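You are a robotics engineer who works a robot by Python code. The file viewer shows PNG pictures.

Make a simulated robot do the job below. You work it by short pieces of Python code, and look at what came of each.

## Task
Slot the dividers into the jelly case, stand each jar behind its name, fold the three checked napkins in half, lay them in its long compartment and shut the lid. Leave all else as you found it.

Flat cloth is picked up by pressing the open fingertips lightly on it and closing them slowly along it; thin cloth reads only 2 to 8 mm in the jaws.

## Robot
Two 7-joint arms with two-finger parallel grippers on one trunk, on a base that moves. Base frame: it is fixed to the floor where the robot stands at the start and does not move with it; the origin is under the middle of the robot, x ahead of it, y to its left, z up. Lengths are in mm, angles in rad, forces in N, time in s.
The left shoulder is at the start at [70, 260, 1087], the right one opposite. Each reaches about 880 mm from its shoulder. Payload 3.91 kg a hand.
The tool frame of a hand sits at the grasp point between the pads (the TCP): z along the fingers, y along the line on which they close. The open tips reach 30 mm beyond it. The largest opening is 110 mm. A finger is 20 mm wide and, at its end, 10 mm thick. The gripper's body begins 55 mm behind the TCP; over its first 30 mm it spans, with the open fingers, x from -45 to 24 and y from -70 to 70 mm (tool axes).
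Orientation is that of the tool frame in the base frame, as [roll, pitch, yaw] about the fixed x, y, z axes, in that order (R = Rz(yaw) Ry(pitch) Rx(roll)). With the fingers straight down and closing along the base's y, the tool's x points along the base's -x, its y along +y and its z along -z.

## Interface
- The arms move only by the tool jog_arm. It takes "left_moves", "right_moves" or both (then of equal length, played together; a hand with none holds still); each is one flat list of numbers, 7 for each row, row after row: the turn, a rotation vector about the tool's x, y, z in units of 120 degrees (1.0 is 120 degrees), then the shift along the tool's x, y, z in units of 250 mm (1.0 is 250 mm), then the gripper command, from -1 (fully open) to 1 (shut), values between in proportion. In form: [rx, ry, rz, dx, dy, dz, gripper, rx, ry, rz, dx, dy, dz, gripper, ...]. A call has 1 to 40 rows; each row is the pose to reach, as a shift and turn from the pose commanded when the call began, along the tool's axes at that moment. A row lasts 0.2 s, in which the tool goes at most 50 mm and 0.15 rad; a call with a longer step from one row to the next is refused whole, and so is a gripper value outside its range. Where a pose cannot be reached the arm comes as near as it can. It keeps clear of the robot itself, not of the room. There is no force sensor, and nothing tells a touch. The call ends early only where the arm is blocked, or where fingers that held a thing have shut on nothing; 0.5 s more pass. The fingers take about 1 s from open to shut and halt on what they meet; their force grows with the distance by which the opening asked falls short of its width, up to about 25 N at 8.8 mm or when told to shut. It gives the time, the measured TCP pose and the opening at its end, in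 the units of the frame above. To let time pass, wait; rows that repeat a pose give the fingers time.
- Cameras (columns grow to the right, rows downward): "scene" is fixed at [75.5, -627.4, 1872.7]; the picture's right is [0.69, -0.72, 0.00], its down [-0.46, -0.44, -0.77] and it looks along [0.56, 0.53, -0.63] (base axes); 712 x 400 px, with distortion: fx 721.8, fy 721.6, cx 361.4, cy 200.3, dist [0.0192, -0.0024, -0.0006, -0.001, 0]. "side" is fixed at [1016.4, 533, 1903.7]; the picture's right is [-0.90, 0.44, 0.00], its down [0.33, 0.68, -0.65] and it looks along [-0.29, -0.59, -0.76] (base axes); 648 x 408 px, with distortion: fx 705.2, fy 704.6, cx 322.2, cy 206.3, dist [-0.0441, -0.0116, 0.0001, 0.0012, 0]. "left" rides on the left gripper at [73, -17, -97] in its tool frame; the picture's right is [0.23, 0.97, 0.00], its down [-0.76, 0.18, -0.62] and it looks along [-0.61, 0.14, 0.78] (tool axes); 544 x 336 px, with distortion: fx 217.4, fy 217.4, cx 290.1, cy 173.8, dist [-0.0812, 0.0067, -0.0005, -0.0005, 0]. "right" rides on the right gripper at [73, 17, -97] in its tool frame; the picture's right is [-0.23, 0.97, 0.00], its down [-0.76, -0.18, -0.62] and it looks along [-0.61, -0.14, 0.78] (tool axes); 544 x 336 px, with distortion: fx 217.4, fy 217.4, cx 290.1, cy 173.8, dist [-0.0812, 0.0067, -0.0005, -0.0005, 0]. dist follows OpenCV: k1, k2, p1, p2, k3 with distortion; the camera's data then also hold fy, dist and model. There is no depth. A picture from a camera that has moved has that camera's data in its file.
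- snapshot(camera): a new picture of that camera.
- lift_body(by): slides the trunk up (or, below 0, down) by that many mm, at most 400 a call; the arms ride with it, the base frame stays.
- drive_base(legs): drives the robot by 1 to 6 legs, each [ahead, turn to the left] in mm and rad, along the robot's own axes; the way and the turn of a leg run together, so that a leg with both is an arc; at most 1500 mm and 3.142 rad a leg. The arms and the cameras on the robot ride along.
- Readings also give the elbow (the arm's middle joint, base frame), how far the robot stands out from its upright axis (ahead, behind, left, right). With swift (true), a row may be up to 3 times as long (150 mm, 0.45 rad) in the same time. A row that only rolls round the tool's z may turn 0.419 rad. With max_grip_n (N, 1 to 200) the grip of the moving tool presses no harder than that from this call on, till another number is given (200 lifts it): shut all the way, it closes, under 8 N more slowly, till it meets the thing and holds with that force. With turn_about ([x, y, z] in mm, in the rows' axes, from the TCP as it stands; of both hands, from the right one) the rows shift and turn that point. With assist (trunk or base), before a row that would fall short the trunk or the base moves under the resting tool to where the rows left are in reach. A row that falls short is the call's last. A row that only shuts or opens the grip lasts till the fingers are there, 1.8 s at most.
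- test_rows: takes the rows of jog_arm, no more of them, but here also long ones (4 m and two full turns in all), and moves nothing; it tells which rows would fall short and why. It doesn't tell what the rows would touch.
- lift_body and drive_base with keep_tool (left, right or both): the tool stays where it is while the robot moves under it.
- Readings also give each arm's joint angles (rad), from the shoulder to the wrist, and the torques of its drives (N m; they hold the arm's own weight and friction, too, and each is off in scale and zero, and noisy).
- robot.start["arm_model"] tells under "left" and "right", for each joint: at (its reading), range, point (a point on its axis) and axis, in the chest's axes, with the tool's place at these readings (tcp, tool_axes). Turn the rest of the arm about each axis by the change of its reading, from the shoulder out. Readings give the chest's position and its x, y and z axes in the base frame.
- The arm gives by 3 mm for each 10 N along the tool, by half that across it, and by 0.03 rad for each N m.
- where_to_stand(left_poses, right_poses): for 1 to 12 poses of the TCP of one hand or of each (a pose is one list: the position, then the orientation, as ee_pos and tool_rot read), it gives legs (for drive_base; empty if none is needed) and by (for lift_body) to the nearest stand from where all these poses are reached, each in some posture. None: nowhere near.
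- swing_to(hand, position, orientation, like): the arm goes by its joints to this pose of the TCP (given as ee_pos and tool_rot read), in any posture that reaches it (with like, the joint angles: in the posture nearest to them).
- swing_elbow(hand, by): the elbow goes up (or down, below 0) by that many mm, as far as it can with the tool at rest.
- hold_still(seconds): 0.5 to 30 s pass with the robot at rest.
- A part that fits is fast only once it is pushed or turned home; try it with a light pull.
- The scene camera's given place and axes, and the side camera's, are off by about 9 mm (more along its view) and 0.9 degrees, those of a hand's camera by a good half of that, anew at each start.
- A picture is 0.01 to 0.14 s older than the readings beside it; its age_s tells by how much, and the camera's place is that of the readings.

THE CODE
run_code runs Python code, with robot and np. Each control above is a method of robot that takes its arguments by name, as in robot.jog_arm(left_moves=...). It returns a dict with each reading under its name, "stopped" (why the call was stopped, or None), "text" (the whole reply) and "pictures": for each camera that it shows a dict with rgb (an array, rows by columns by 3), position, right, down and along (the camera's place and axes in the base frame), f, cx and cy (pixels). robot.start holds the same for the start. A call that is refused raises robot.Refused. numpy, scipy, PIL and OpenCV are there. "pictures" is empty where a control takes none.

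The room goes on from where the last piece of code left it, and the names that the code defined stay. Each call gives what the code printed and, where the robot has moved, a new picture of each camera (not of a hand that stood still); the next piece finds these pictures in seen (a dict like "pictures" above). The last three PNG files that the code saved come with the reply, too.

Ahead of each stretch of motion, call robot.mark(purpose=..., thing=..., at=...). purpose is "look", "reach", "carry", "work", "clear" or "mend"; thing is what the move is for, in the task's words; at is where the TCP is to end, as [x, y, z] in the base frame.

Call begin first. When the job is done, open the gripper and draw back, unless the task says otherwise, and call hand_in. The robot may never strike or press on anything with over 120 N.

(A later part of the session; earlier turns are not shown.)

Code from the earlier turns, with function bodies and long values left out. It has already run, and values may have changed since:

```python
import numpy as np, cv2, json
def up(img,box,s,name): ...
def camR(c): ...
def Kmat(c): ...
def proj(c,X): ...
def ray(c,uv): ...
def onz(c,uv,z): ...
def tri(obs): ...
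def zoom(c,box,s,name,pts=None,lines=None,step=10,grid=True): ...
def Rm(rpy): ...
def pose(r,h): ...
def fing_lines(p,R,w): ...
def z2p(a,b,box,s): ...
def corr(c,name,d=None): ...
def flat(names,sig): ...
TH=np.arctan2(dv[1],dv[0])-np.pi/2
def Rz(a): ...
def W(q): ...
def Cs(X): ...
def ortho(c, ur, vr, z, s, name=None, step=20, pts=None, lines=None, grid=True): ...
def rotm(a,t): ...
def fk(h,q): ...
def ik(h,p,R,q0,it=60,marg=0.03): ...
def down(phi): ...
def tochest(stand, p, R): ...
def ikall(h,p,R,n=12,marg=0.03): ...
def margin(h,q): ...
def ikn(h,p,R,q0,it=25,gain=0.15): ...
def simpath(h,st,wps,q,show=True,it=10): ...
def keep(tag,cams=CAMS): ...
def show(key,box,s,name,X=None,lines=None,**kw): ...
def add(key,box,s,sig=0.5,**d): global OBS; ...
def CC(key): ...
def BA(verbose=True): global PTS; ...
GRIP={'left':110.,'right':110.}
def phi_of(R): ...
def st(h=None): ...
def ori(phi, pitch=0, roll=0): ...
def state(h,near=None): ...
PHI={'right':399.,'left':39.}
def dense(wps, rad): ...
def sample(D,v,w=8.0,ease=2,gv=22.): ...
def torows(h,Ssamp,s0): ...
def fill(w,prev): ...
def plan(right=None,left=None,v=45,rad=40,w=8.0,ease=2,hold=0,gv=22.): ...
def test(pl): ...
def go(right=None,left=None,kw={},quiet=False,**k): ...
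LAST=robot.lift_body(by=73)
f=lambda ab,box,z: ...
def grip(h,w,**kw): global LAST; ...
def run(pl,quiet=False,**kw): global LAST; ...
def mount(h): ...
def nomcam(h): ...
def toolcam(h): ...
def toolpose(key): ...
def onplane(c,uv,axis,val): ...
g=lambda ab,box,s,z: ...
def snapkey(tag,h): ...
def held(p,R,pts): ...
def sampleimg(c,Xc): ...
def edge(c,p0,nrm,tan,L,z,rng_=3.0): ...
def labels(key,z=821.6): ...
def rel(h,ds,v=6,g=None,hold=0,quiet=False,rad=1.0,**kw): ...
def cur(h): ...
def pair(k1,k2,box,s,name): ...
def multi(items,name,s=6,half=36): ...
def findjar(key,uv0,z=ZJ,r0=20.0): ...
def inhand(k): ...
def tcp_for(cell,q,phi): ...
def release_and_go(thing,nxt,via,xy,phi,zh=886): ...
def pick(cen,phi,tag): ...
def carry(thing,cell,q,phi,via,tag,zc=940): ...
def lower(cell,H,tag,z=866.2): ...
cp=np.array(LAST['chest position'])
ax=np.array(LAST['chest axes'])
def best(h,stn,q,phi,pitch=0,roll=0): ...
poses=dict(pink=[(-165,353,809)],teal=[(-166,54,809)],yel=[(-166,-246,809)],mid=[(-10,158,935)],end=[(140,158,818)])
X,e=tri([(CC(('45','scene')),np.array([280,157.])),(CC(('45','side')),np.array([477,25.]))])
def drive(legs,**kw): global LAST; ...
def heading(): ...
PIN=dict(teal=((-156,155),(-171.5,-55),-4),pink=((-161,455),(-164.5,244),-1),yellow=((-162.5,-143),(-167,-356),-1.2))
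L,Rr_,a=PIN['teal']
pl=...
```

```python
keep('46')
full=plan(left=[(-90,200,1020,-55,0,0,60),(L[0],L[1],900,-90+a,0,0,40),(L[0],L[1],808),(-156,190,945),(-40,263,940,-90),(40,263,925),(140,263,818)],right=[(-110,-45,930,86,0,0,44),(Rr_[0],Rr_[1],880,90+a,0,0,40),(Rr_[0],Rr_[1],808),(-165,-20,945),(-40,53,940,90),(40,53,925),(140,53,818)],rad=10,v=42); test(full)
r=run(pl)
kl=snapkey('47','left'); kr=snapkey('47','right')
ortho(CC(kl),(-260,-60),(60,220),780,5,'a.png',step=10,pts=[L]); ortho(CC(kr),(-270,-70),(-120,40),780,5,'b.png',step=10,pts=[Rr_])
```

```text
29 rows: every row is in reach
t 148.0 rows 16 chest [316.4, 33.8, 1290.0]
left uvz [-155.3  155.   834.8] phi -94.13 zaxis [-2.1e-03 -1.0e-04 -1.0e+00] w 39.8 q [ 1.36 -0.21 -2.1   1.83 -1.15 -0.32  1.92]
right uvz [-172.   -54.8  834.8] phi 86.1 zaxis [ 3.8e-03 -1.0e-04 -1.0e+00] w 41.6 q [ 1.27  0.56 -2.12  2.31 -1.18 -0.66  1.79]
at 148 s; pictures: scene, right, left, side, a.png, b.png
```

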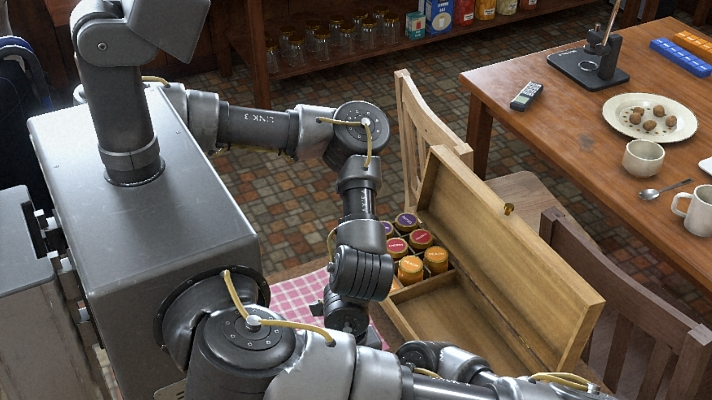

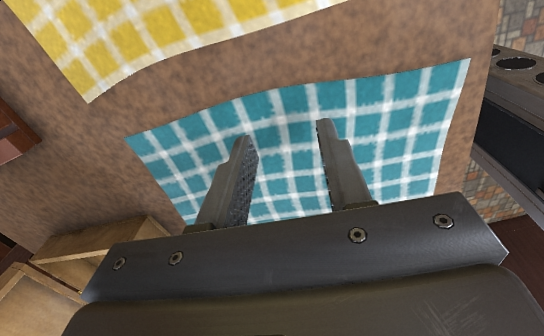

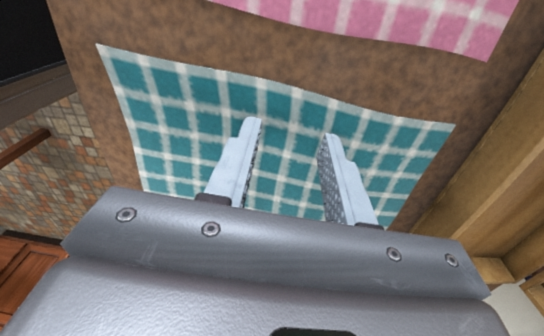

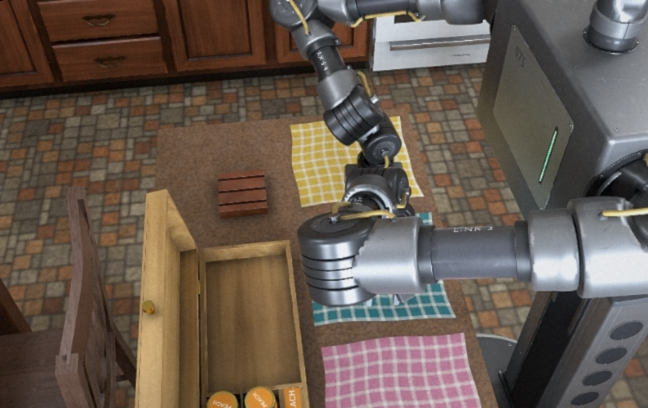

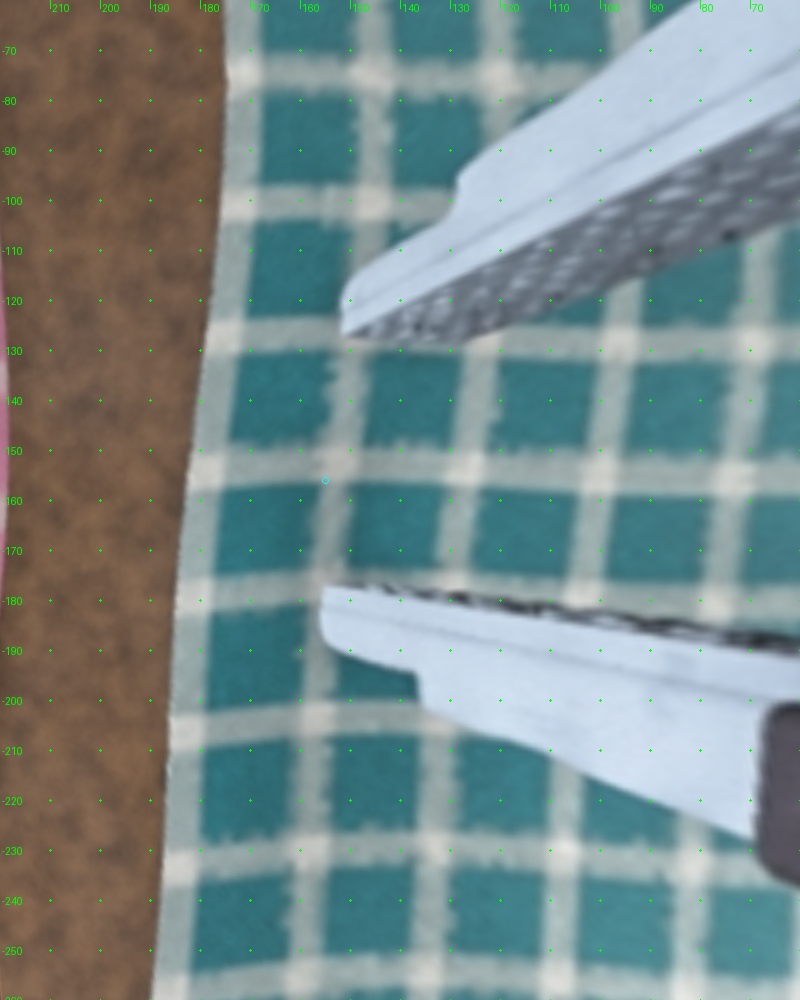

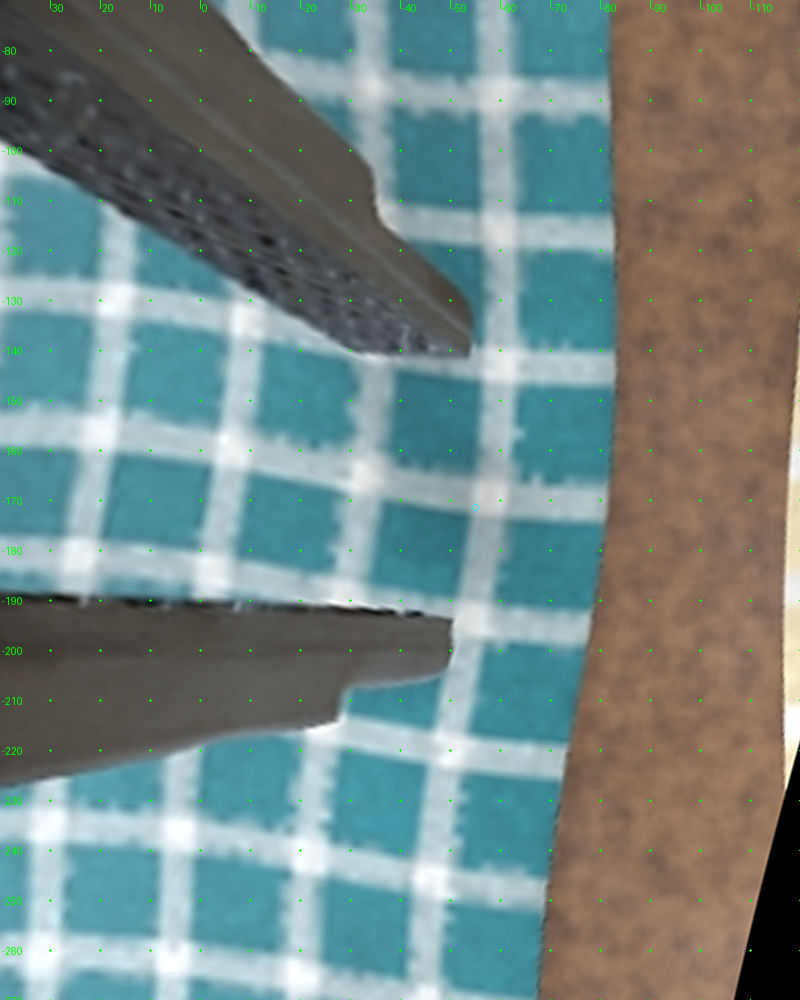

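```python
print(LAST['left_joint torques'],LAST['right_joint torques'])
r=go(left=[(L[0],L[1],815),(L[0],L[1],808.0)],right=[(Rr_[0],Rr_[1],815),(Rr_[0],Rr_[1],808.0)],v=8,rad=2,hold=1)
print(LAST['left_joint torques'],LAST['right_joint torques'])
```

```text
[19.7, -3.77, 4.75, 2.5, -0.43, 0.32, 0.01] [15.69, 0.58, 4.69, 3.64, 0.16, 0.05, 0.05]
t 149.6 rows 7 chest [315.8, 34.3, 1290.5]
left uvz [-156.4  154.8  810.9] phi -94.06 zaxis [ 0.0019 -0.0012 -1.    ] w 39.8 q [ 1.27 -0.19 -2.08  1.76 -1.17 -0.38  1.84]
right uvz [-171.2  -55.2  811.1] phi 86.19 zaxis [-1.8e-03  6.0e-04 -1.0e+00] w 39.4 q [ 1.21  0.58 -2.11  2.22 -1.13 -0.68  1.68]
[17.4, -5.13, 3.96, 2.32, -0.28, 0.28, 0.04] [13.58, 0.81, 3.39, 2.51, 0.35, 0.09, 0.05]
at 150 s; pictures: scene, right, left, side
```

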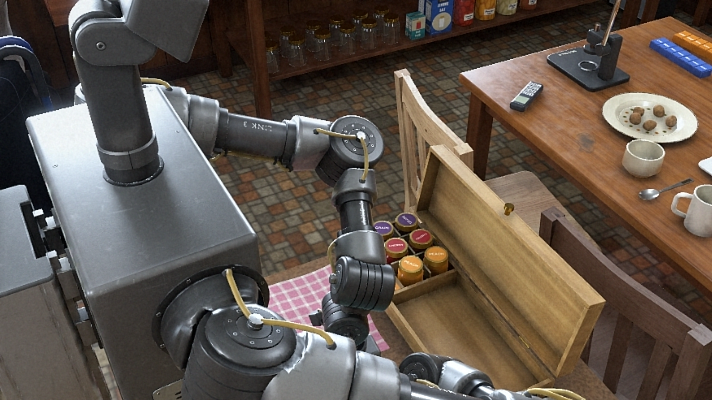

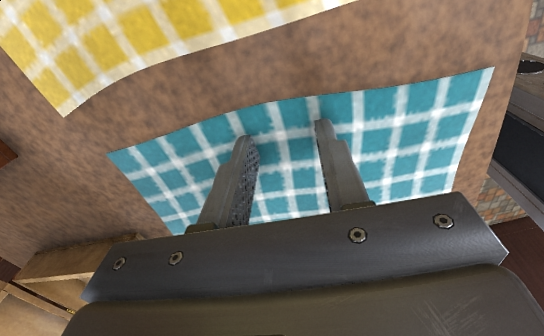

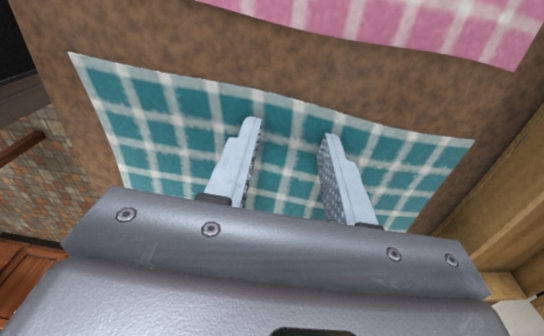

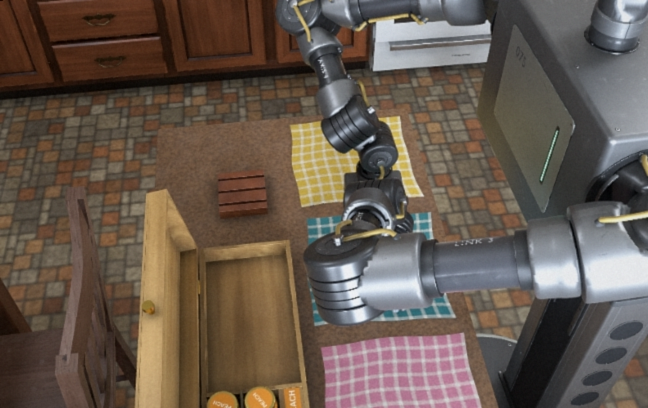

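```python
def pinch(w0=40,ease=1.2,n=8):
    global LAST
    rows=[]
    for w in list(np.linspace(w0,0,n+1)[1:])+[0,0]: rows+=[0,0,0,0,0,-ease/250,float(1-2*w/110)]
    r=robot.jog_arm(left_moves=rows,right_moves=rows); LAST=r; GRIP.update(left=0.,right=0.); print(r['stopped'],r['clock']); st()
pinch()
kl=snapkey('48','left'); kr=snapkey('48','right'); pair(kl,kr,(150,40,420,240),3,'a.png')
```

```text
None 152.5
left uvz [-156.7  154.6  811. ] phi -94.12 zaxis [ 6.e-04 -5.e-04 -1.e+00] w 2.2 q [ 1.27 -0.19 -2.08  1.76 -1.18 -0.37  1.84]
right uvz [-171.6  -54.9  811.2] phi 85.98 zaxis [-6.0e-04 -1.6e-03 -1.0e+00] w 2.2 q [ 1.21  0.57 -2.11  2.23 -1.13 -0.68  1.69]
at 153 s; pictures: scene, right, left, side, a.png
```

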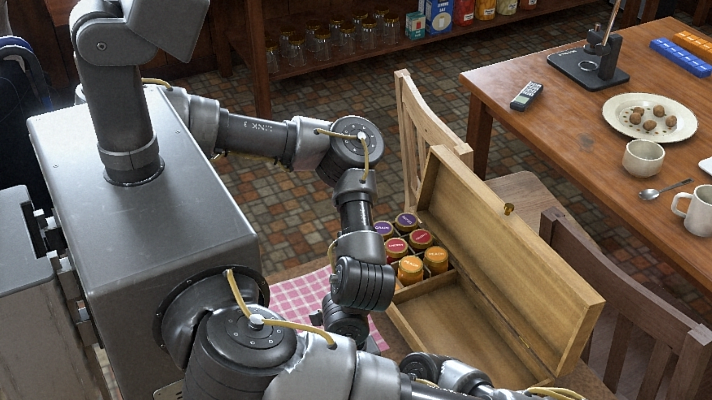

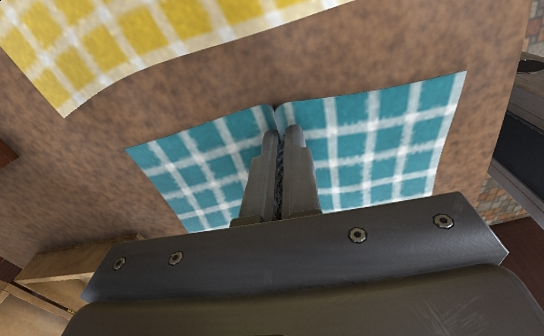

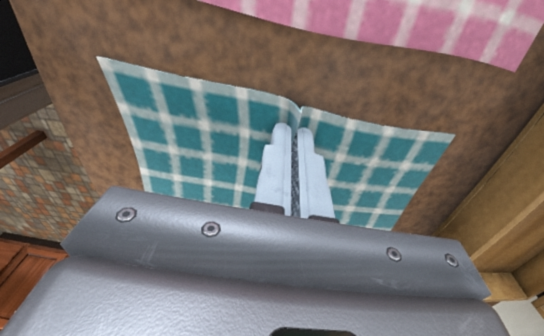

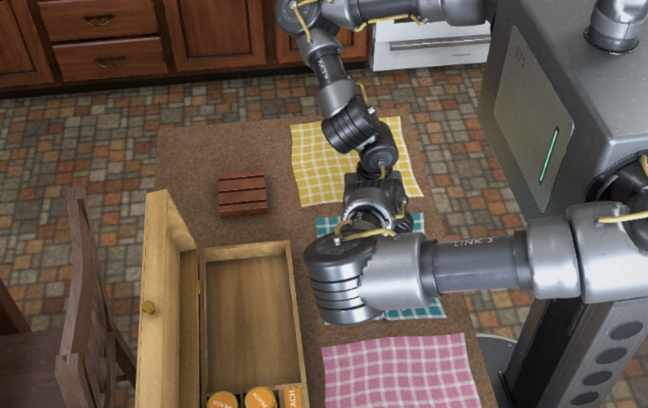

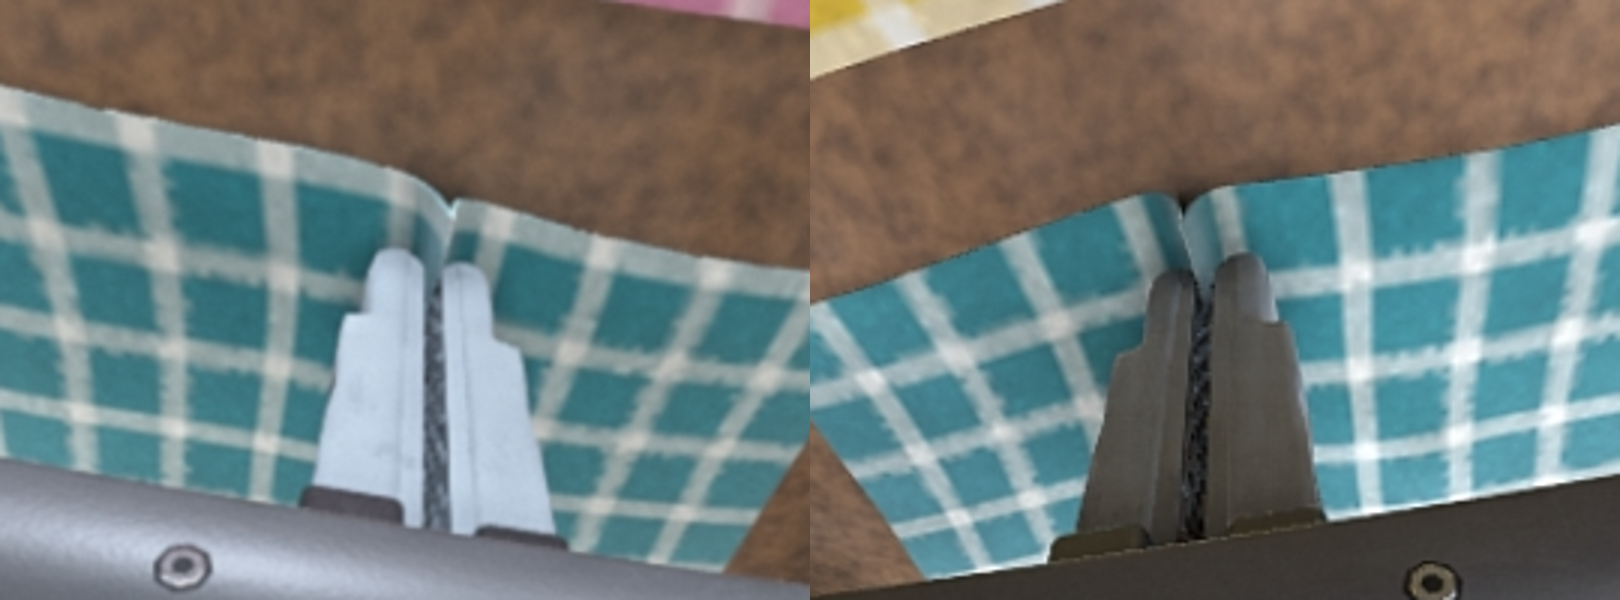

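```python
robot.mark(purpose="work",thing="teal napkin",at=list(W((-164,-55,945))))
sl=state('left',-90); sr=state('right',90); half=np.hypot(*(sl[:2]-sr[:2]))/2; print(half)
VC=157.5
pl=plan(left=[(sl[0],sl[1],900,-94,0,0),(sl[0],sl[1],950,-94),(-70,VC+half,950,-90)],right=[(sr[0],sr[1],900,86,0,0),(sr[0],sr[1],950,86),(-70,VC-half,950,90)],rad=[5,22],v=20,hold=2); test(pl)
r=run(pl)
kl=snapkey('49','left'); kr=snapkey('49','right'); pair(kl,kr,(150,0,420,240),3,'a.png')
```

```text
104.9938093413131
18 rows: right hand would fall short: row 7, 8 (row 7: joint 3, 4 at its end (1 is at the shoulder); short by 11.0 mm and 0.0 rad; another posture of the arm reaches the last pose; with assist the robot looks for a place from which the rows are in reach)
!! None ['right hand out of reach, approached as far as the arm can: row 7 (row 7: joint 3, 4 at its end (1 is at the shoulder); short by 11.0 mm and 0.0 rad)']
t 154.8 rows 18 chest [316.8, 34.0, 1290.3]
left uvz [-156.   155.1  929. ] phi -94.14 zaxis [ 5.0e-04 -1.4e-03 -1.0e+00] w 2.2 q [ 1.55 -0.2  -1.93  2.03 -1.25 -0.18  2.1 ]
right uvz [-170.2  -54.6  918.6] phi 86.13 zaxis [-0.0067  0.0035 -1.    ] w 2.2 q [ 1.75  0.31 -2.56  2.51 -0.76 -0.56  1.96]
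at 155 s; pictures: scene, right, left, side, a.png
```

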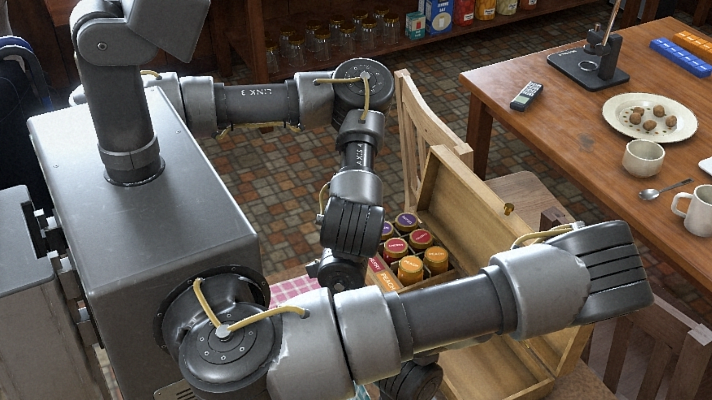

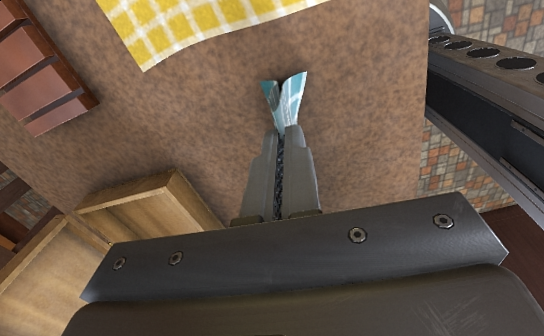

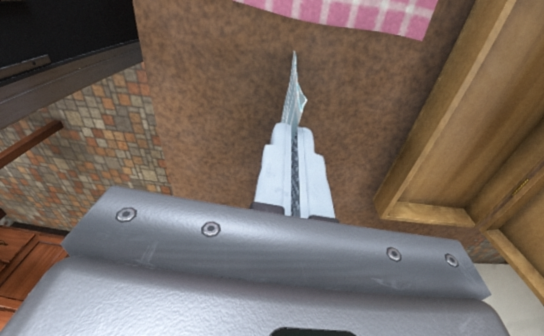

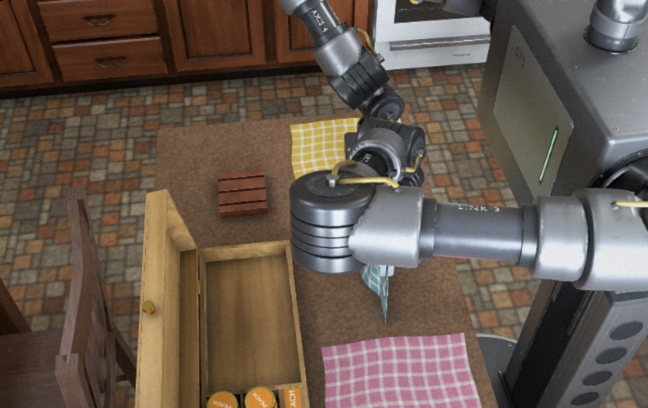

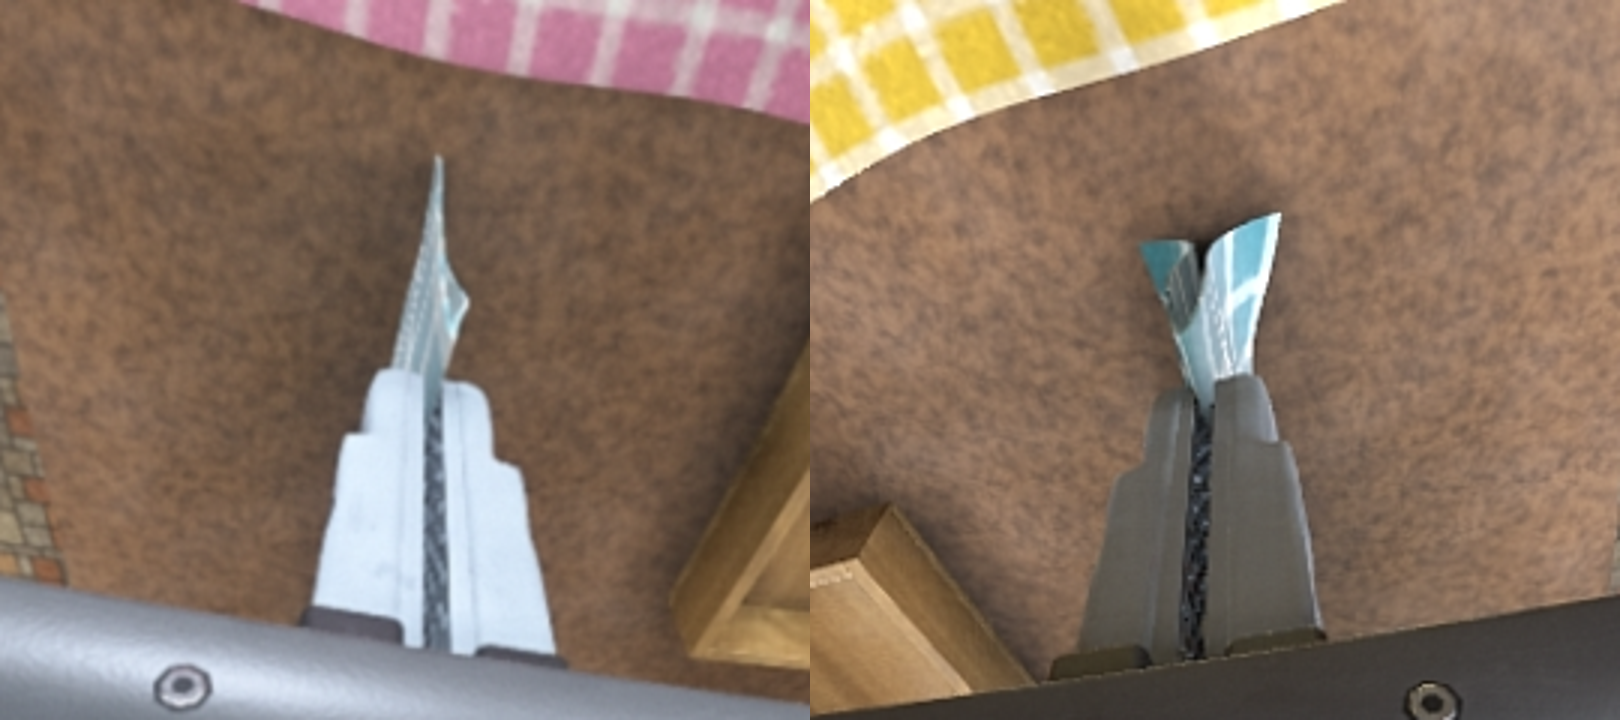

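```python
def ok(pl):
    r=robot.test_rows(**{h+'_moves':torows(h,S_[np.unique(np.linspace(0,len(S_)-1,min(40,len(S_))).round().astype(int))],s0) for h,(S_,s0) in pl.items()}); print(len(list(pl.values())[0][0]),'rows:',r['text']); return 'every row is in reach' in r['text'] and 'fall short' not in r['text']
def safe(pl,**kw):
    assert ok(pl),'not in reach'
    return run(pl,**kw)
robot.mark(purpose="carry",thing="teal napkin",at=list(W((140,VC-half,818))))
pl=plan(left=[(-120,163,945,-93,0,0),(-60,VC+half,950,-90)],right=[(-131,-46.5,945,87,0,0),(-60,VC-half,950,90)],rad=[22],v=20,hold=2)
r=safe(pl)
kl=snapkey('50','left'); kr=snapkey('50','right'); pair(kl,kr,(150,0,420,240),3,'a.png')
```

```text
13 rows: every row is in reach
t 158.1 rows 13 chest [316.6, 34.1, 1290.8]
left uvz [-61.2 263.7 950.2] phi -89.79 zaxis [ 6.e-04 -3.e-04 -1.e+00] w 2.2 q [ 1.63  0.17 -1.94  2.03 -1.22 -0.11  1.8 ]
right uvz [-59.7  52.8 950. ] phi 90.07 zaxis [ 0.0068 -0.0016 -1.    ] w 2.2 q [ 1.75  0.24 -2.15  2.14 -1.03 -0.13  1.85]
at 159 s; pictures: scene, right, left, side, a.png
```

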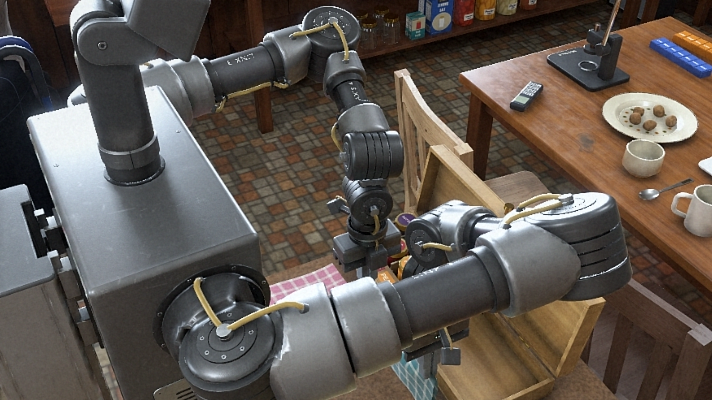

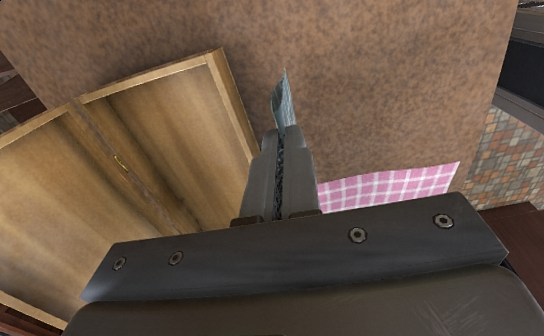

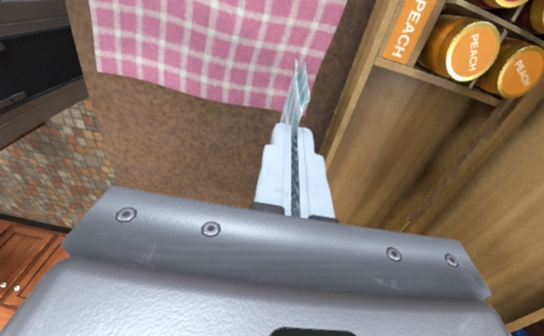

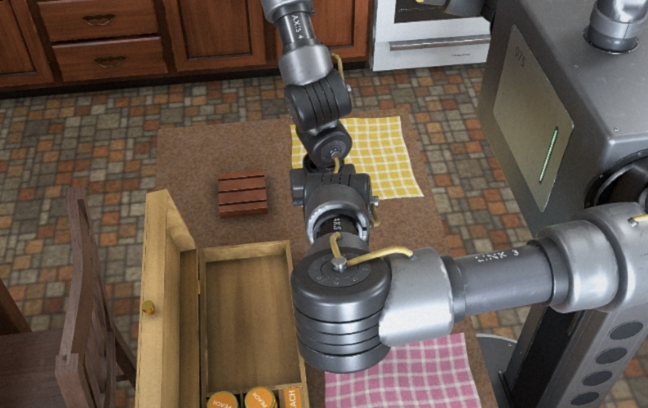

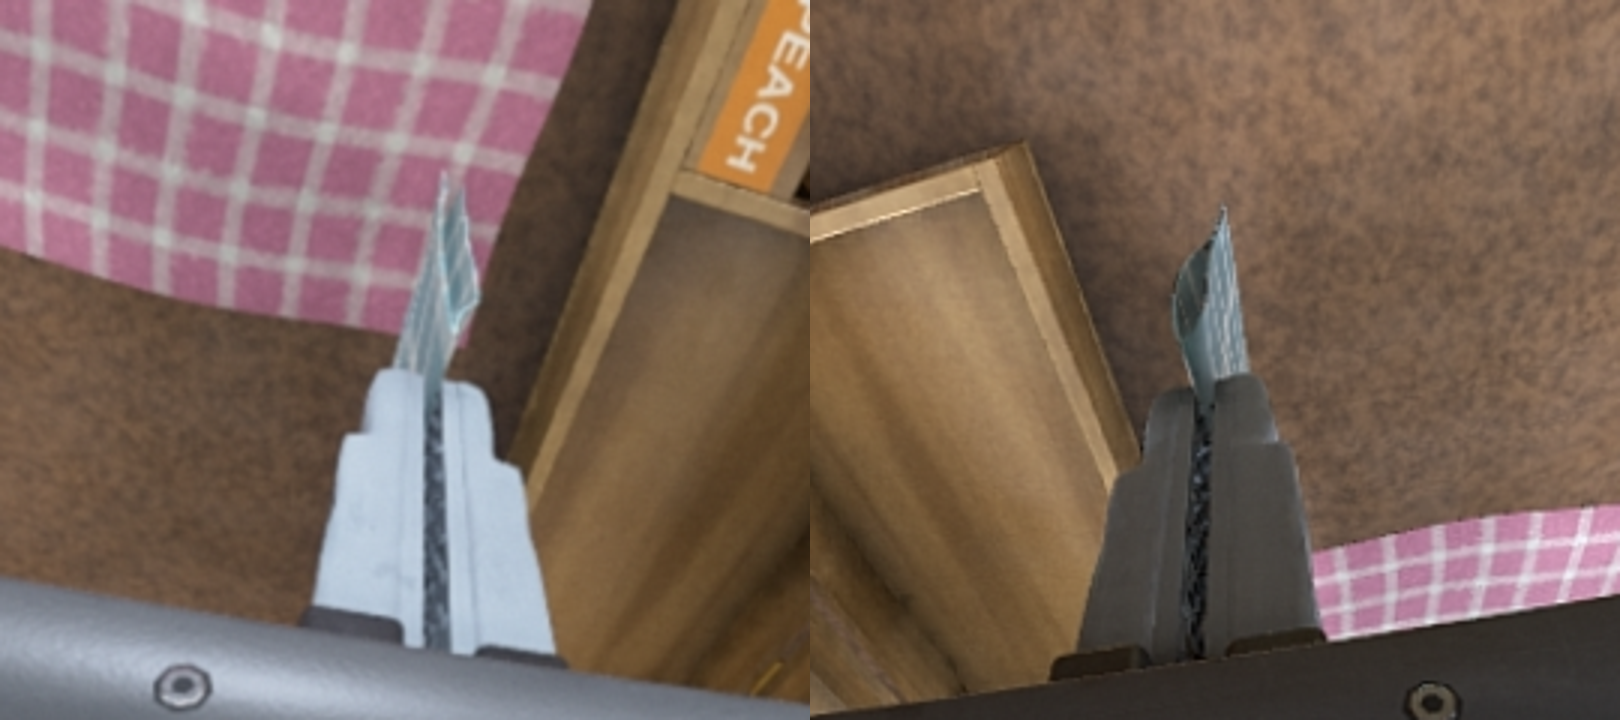

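```python
def laypath(half,dz=0,ue=139):
    P_=[(8,964),(17,940+dz),(26,924+dz),(76,882+dz),(121,843+dz),(ue,820+dz)]
    return dict(left=[(u,VC+half,z,-90,0,0) for u,z in P_],right=[(u,VC-half,z,90,0,0) for u,z in P_])
pl=plan(**laypath(half),rad=[10,8,8,25,15],v=15,hold=1)
r=safe(pl)
kl=snapkey('51','left'); kr=snapkey('51','right'); pair(kl,kr,(80,0,480,240),2,'a.png')
```

```text
21 rows: every row is in reach
t 163.3 rows 21 chest [316.4, 33.8, 1290.4]
left uvz [139.  261.5 820.6] phi -89.86 zaxis [ 2.e-04 -3.e-04 -1.e+00] w 2.2 q [ 1.38 -0.11 -2.2   0.78 -0.99  0.27  1.  ]
right uvz [138.7  51.1 819.3] phi 90.02 zaxis [-0.0034  0.0025 -1.    ] w 2.2 q [ 1.42  0.07 -2.22  1.   -0.93  0.2   1.08]
at 163 s; pictures: scene, right, left, side, a.png
```

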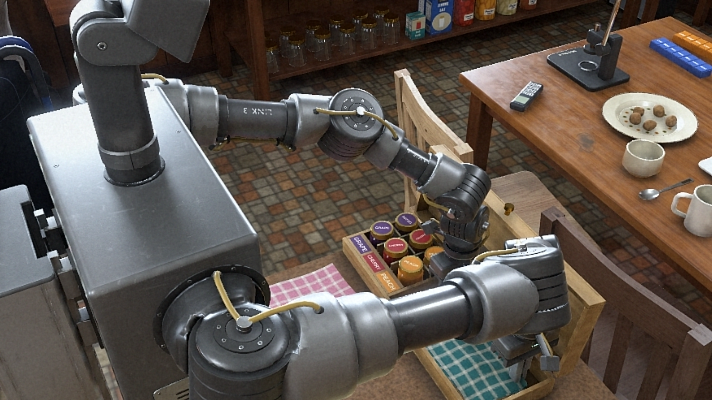

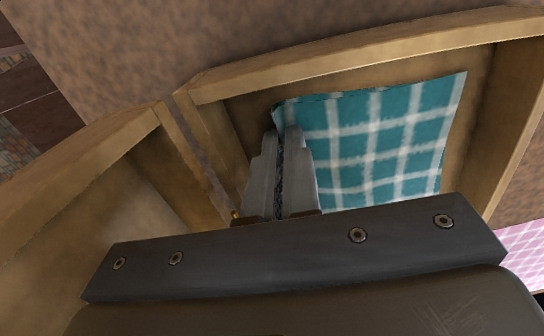

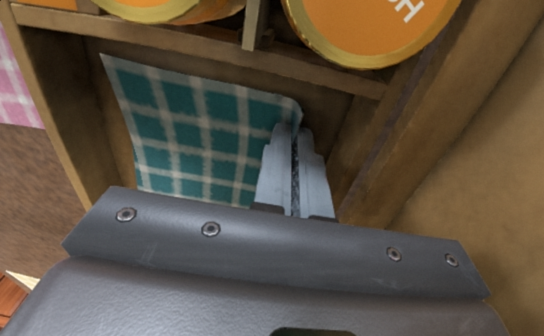

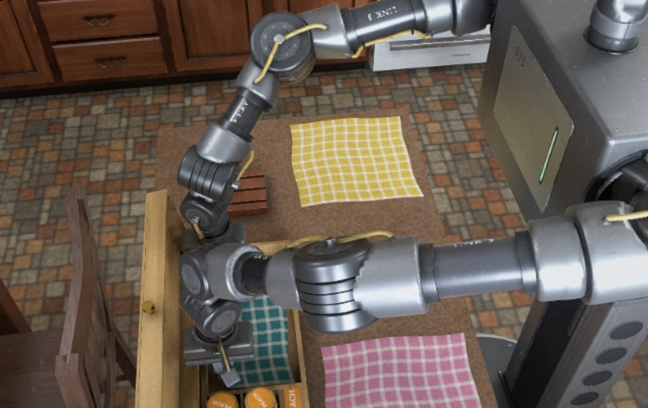

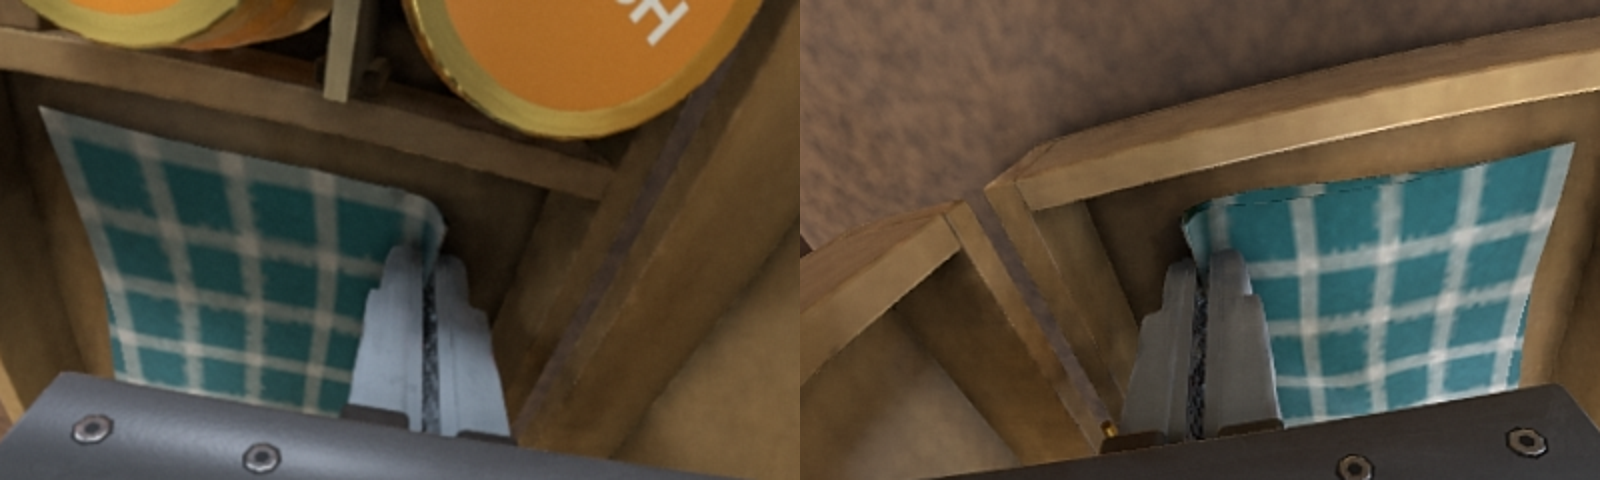

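```python
def letgo(dz=0):
    sl=state('left',-90); sr=state('right',90)
    P_=[(2,1,10),(6,5,20),(8,16,22),(4,36,24),(-25,75,30)]
    pl=plan(left=[(sl[0]+a,sl[1],sl[2]+b,-90,0,0,w) for a,b,w in P_],right=[(sr[0]+a,sr[1],sr[2]+b,90,0,0,w) for a,b,w in P_],rad=[1,2,4,10],v=16,gv=7,ease=1)
    return safe(pl)
robot.mark(purpose="clear",thing="teal napkin",at=list(W((114,51,895))))
r=letgo()
kl=snapkey('52','left'); kr=snapkey('52','right'); pair(kl,kr,(80,0,480,240),2,'a.png')
ortho(CC(kl),(0,180),(130,320),787,4,'b.png',step=10); ortho(CC(kr),(0,180),(0,190),787,4,'c.png',step=10)
```

```text
9 rows: every row is in reach
t 165.4 rows 9 chest [316.4, 34.0, 1290.3]
left uvz [113.9 261.9 895.2] phi -90.32 zaxis [ 3.2e-03  9.0e-04 -1.0e+00] w 29.5 q [ 1.53  0.03 -2.05  1.16 -1.1   0.14  1.14]
right uvz [114.   51.9 893.9] phi 89.97 zaxis [-0.0013 -0.0044 -1.    ] w 29.5 q [ 1.57  0.18 -2.11  1.32 -1.05  0.12  1.22]
at 165 s; pictures: scene, right, left, side, a.png, b.png, c.png
```

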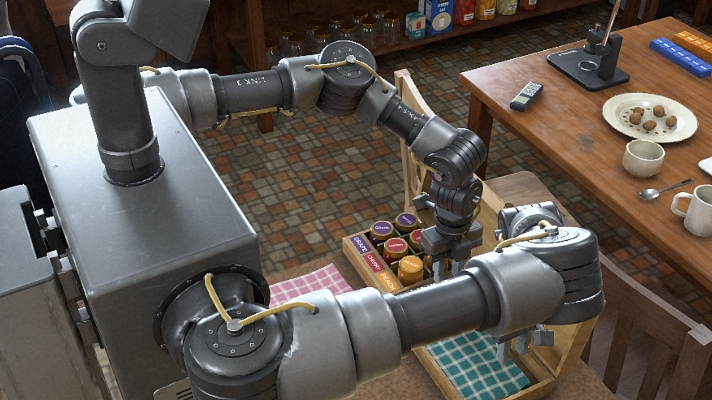

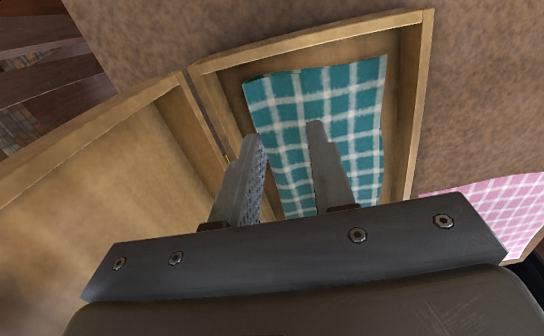

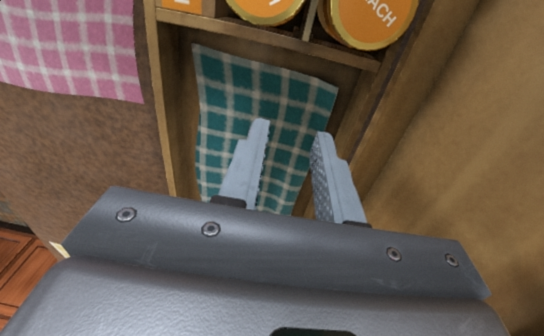

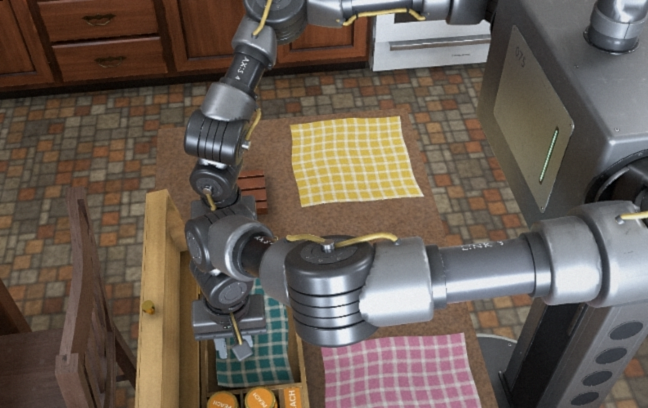

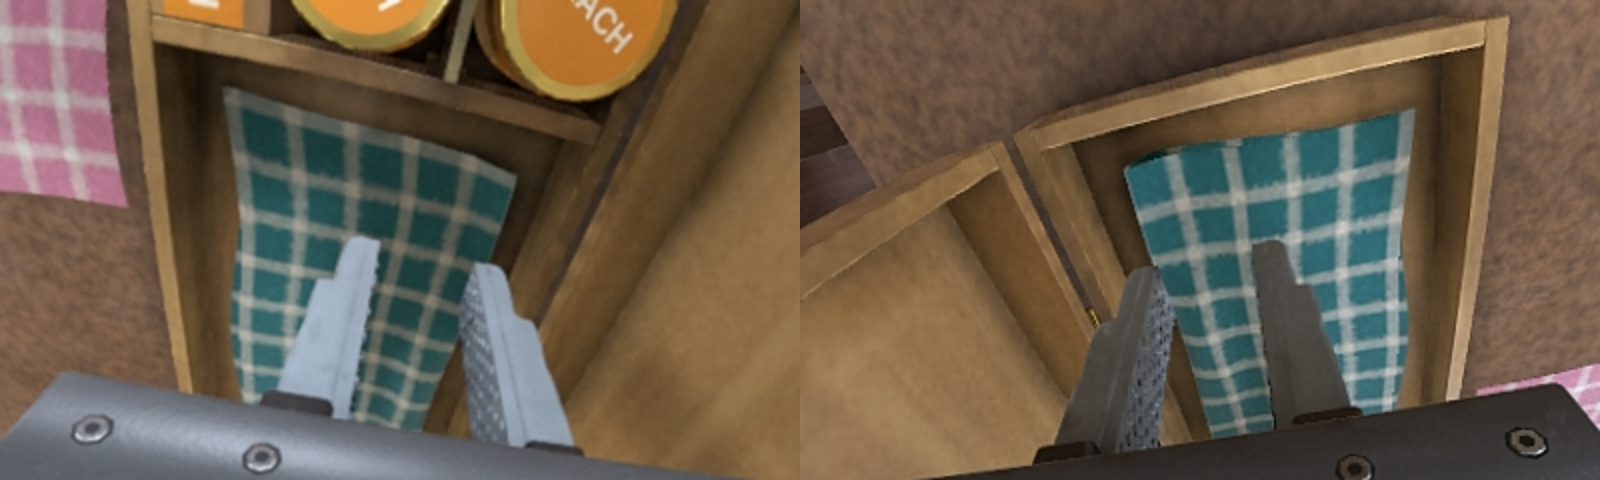

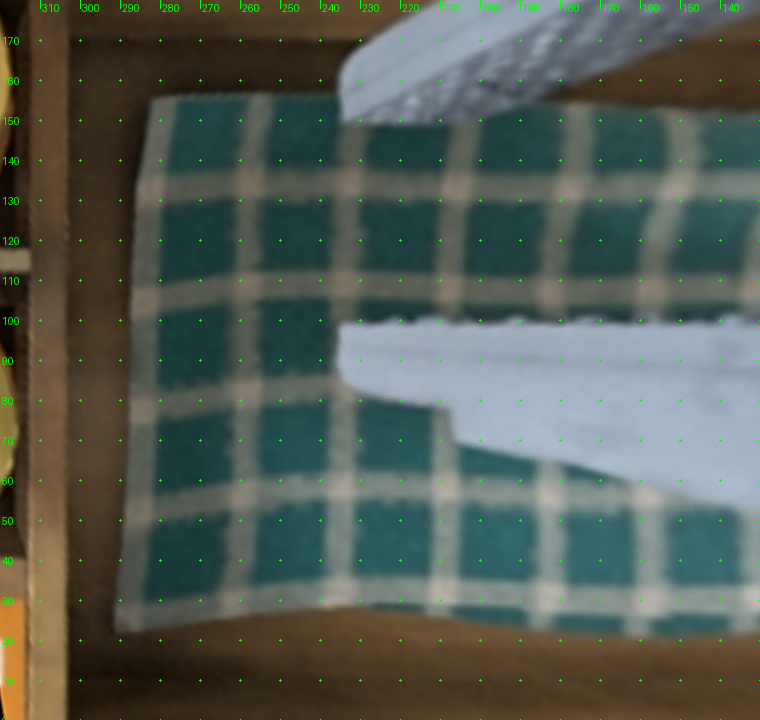

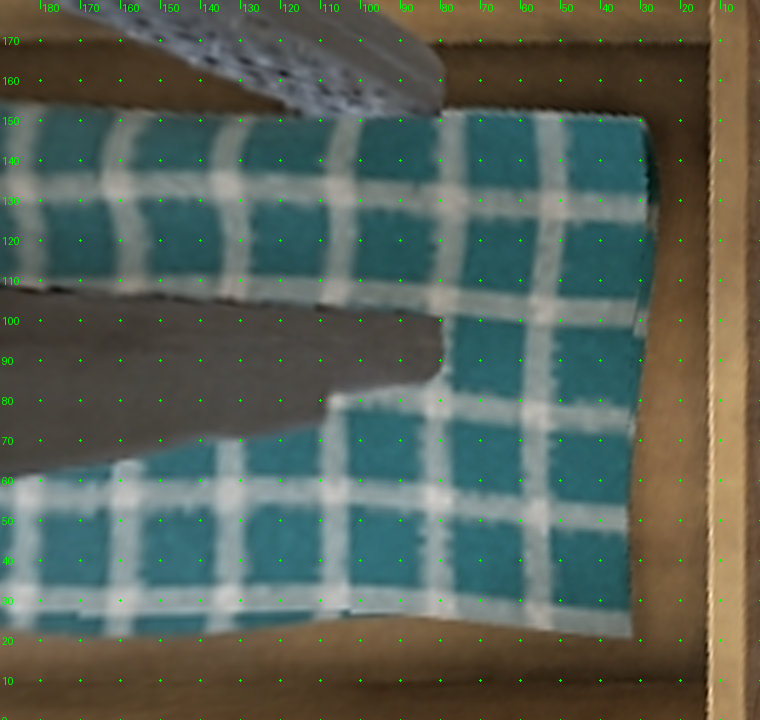

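```python
L,Rr_,a=PIN['pink']; half=np.hypot(L[0]-Rr_[0],L[1]-Rr_[1])/2
app=dict(left=[(20,340,915,-90,0,0,36),(L[0]+15,L[1]-8,900,-90+a,0,0,40),(L[0],L[1],850,-90+a,0,0,40),(L[0],L[1],822,-90+a,0,0,40)],right=[(20,130,915,90,0,0,36),(Rr_[0]+15,Rr_[1]-8,900,90+a,0,0,40),(Rr_[0],Rr_[1],850,90+a,0,0,40),(Rr_[0],Rr_[1],822,90+a,0,0,40)])
def liftpath(L,Rr_,a,half):
    return dict(left=[(L[0],L[1],895,-90+a,0,0),(L[0]+12,L[1]-4,940,-90+a),(-50,VC+half,955,-90)],right=[(Rr_[0],Rr_[1],895,90+a,0,0),(Rr_[0]+12,Rr_[1]-4,940,90+a),(-50,VC-half,955,90)])
lp=liftpath(L,Rr_,a,half); ly=laypath(half,4)
ok(plan(left=app['left']+[(L[0],L[1],809)]+lp['left']+ly['left'],right=app['right']+[(Rr_[0],Rr_[1],809)]+lp['right']+ly['right'],rad=8,v=42))
robot.mark(purpose="reach",thing="pink napkin",at=list(W((*Rr_,810))))
r=safe(plan(**app,rad=[50,40,15],v=40))
kl=snapkey('53','left'); kr=snapkey('53','right')
ortho(CC(kl),(-220,-100),(400,500),780,5,'a.png',step=10,pts=[L]); ortho(CC(kr),(-220,-100),(200,300),780,5,'b.png',step=10,pts=[Rr_])
```

```text
26 rows: every row is in reach
12 rows: every row is in reach
t 168.4 rows 12 chest [316.6, 33.9, 1290.8]
left uvz [-161.9  454.   822.3] phi -90.93 zaxis [-0.002   0.0019 -1.    ] w 38.5 q [ 1.31  0.7  -2.17  2.2  -1.02 -0.59  1.35]
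right uvz [-164.   244.5  821.5] phi 88.69 zaxis [-3.9e-03  7.0e-04 -1.0e+00] w 39.5 q [ 1.3  -0.3  -2.08  1.68 -1.18 -0.3   2.04]
at 168 s; pictures: scene, right, left, side, a.png, b.png
```

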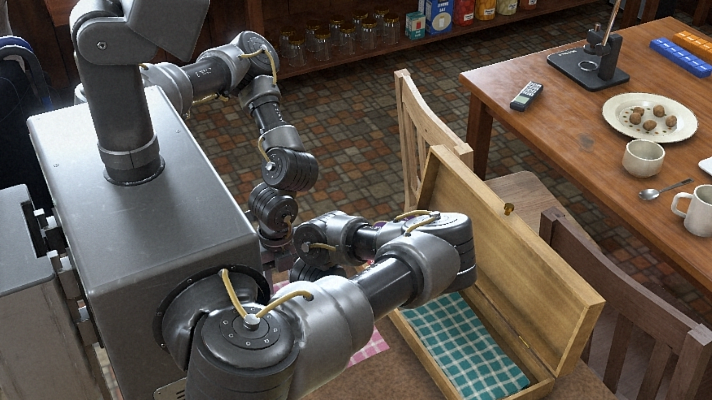

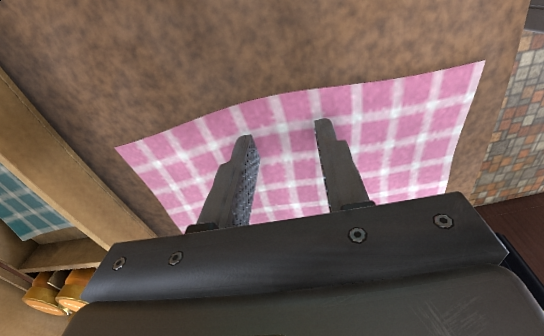

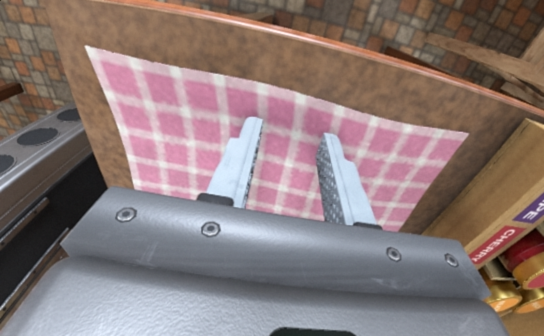

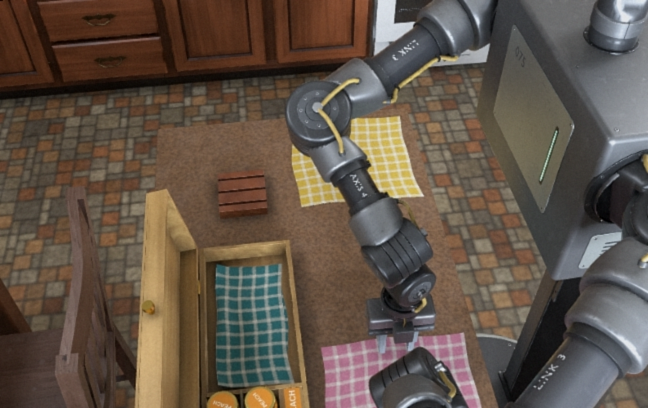

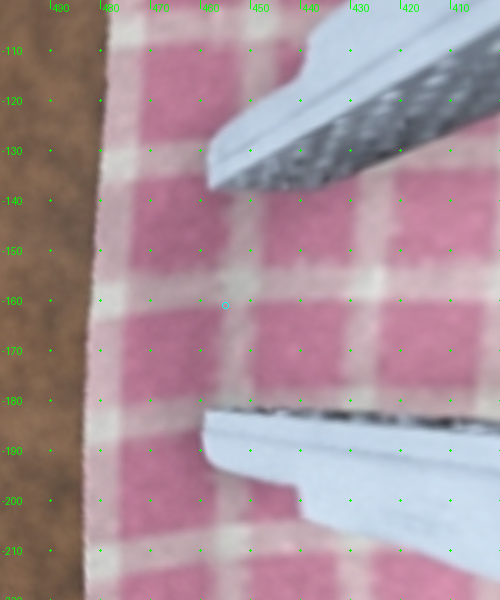

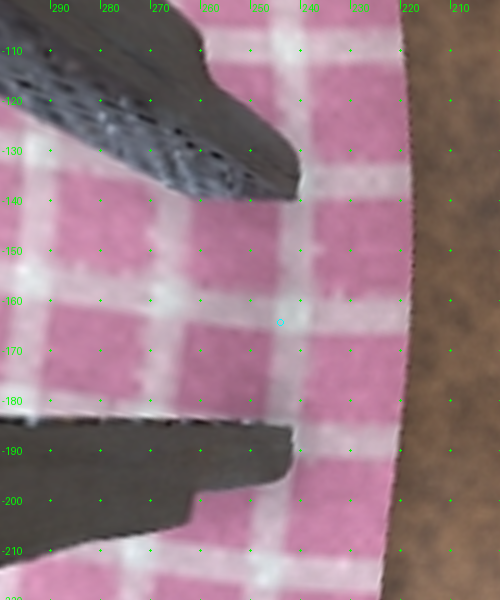

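```python
Rr_=(-165.3,244)
r=go(left=[(L[0],L[1],814,-90+a,0,0),(L[0],L[1],808.8)],right=[(Rr_[0],Rr_[1],814,90+a,0,0),(Rr_[0],Rr_[1],808.8)],v=7,rad=2)
pinch(ease=0.4)
kl=snapkey('54','left'); kr=snapkey('54','right'); pair(kl,kr,(150,40,420,240),3,'a.png')
```

```text
t 169.6 rows 4 chest [315.6, 33.8, 1291.5]
left uvz [-161.3  455.2  810.9] phi -90.87 zaxis [ 0.     0.005 -1.   ] w 38.5 q [ 1.28  0.7  -2.17  2.16 -1.   -0.6   1.3 ]
right uvz [-165.8  243.7  811.3] phi 89.17 zaxis [ 0.0022 -0.0029 -1.    ] w 39.5 q [ 1.24 -0.28 -2.05  1.64 -1.21 -0.34  1.99]
None 173.5
left uvz [-161.5  454.6  811. ] phi -90.84 zaxis [-1.0e-04 -2.1e-03 -1.0e+00] w 2.2 q [ 1.28  0.7  -2.16  2.16 -0.99 -0.6   1.3 ]
right uvz [-166.2  244.1  811.2] phi 89.07 zaxis [ 1.2e-03 -8.0e-04 -1.0e+00] w 2.2 q [ 1.24 -0.28 -2.05  1.64 -1.21 -0.35  1.99]
at 174 s; pictures: scene, right, left, side, a.png
```

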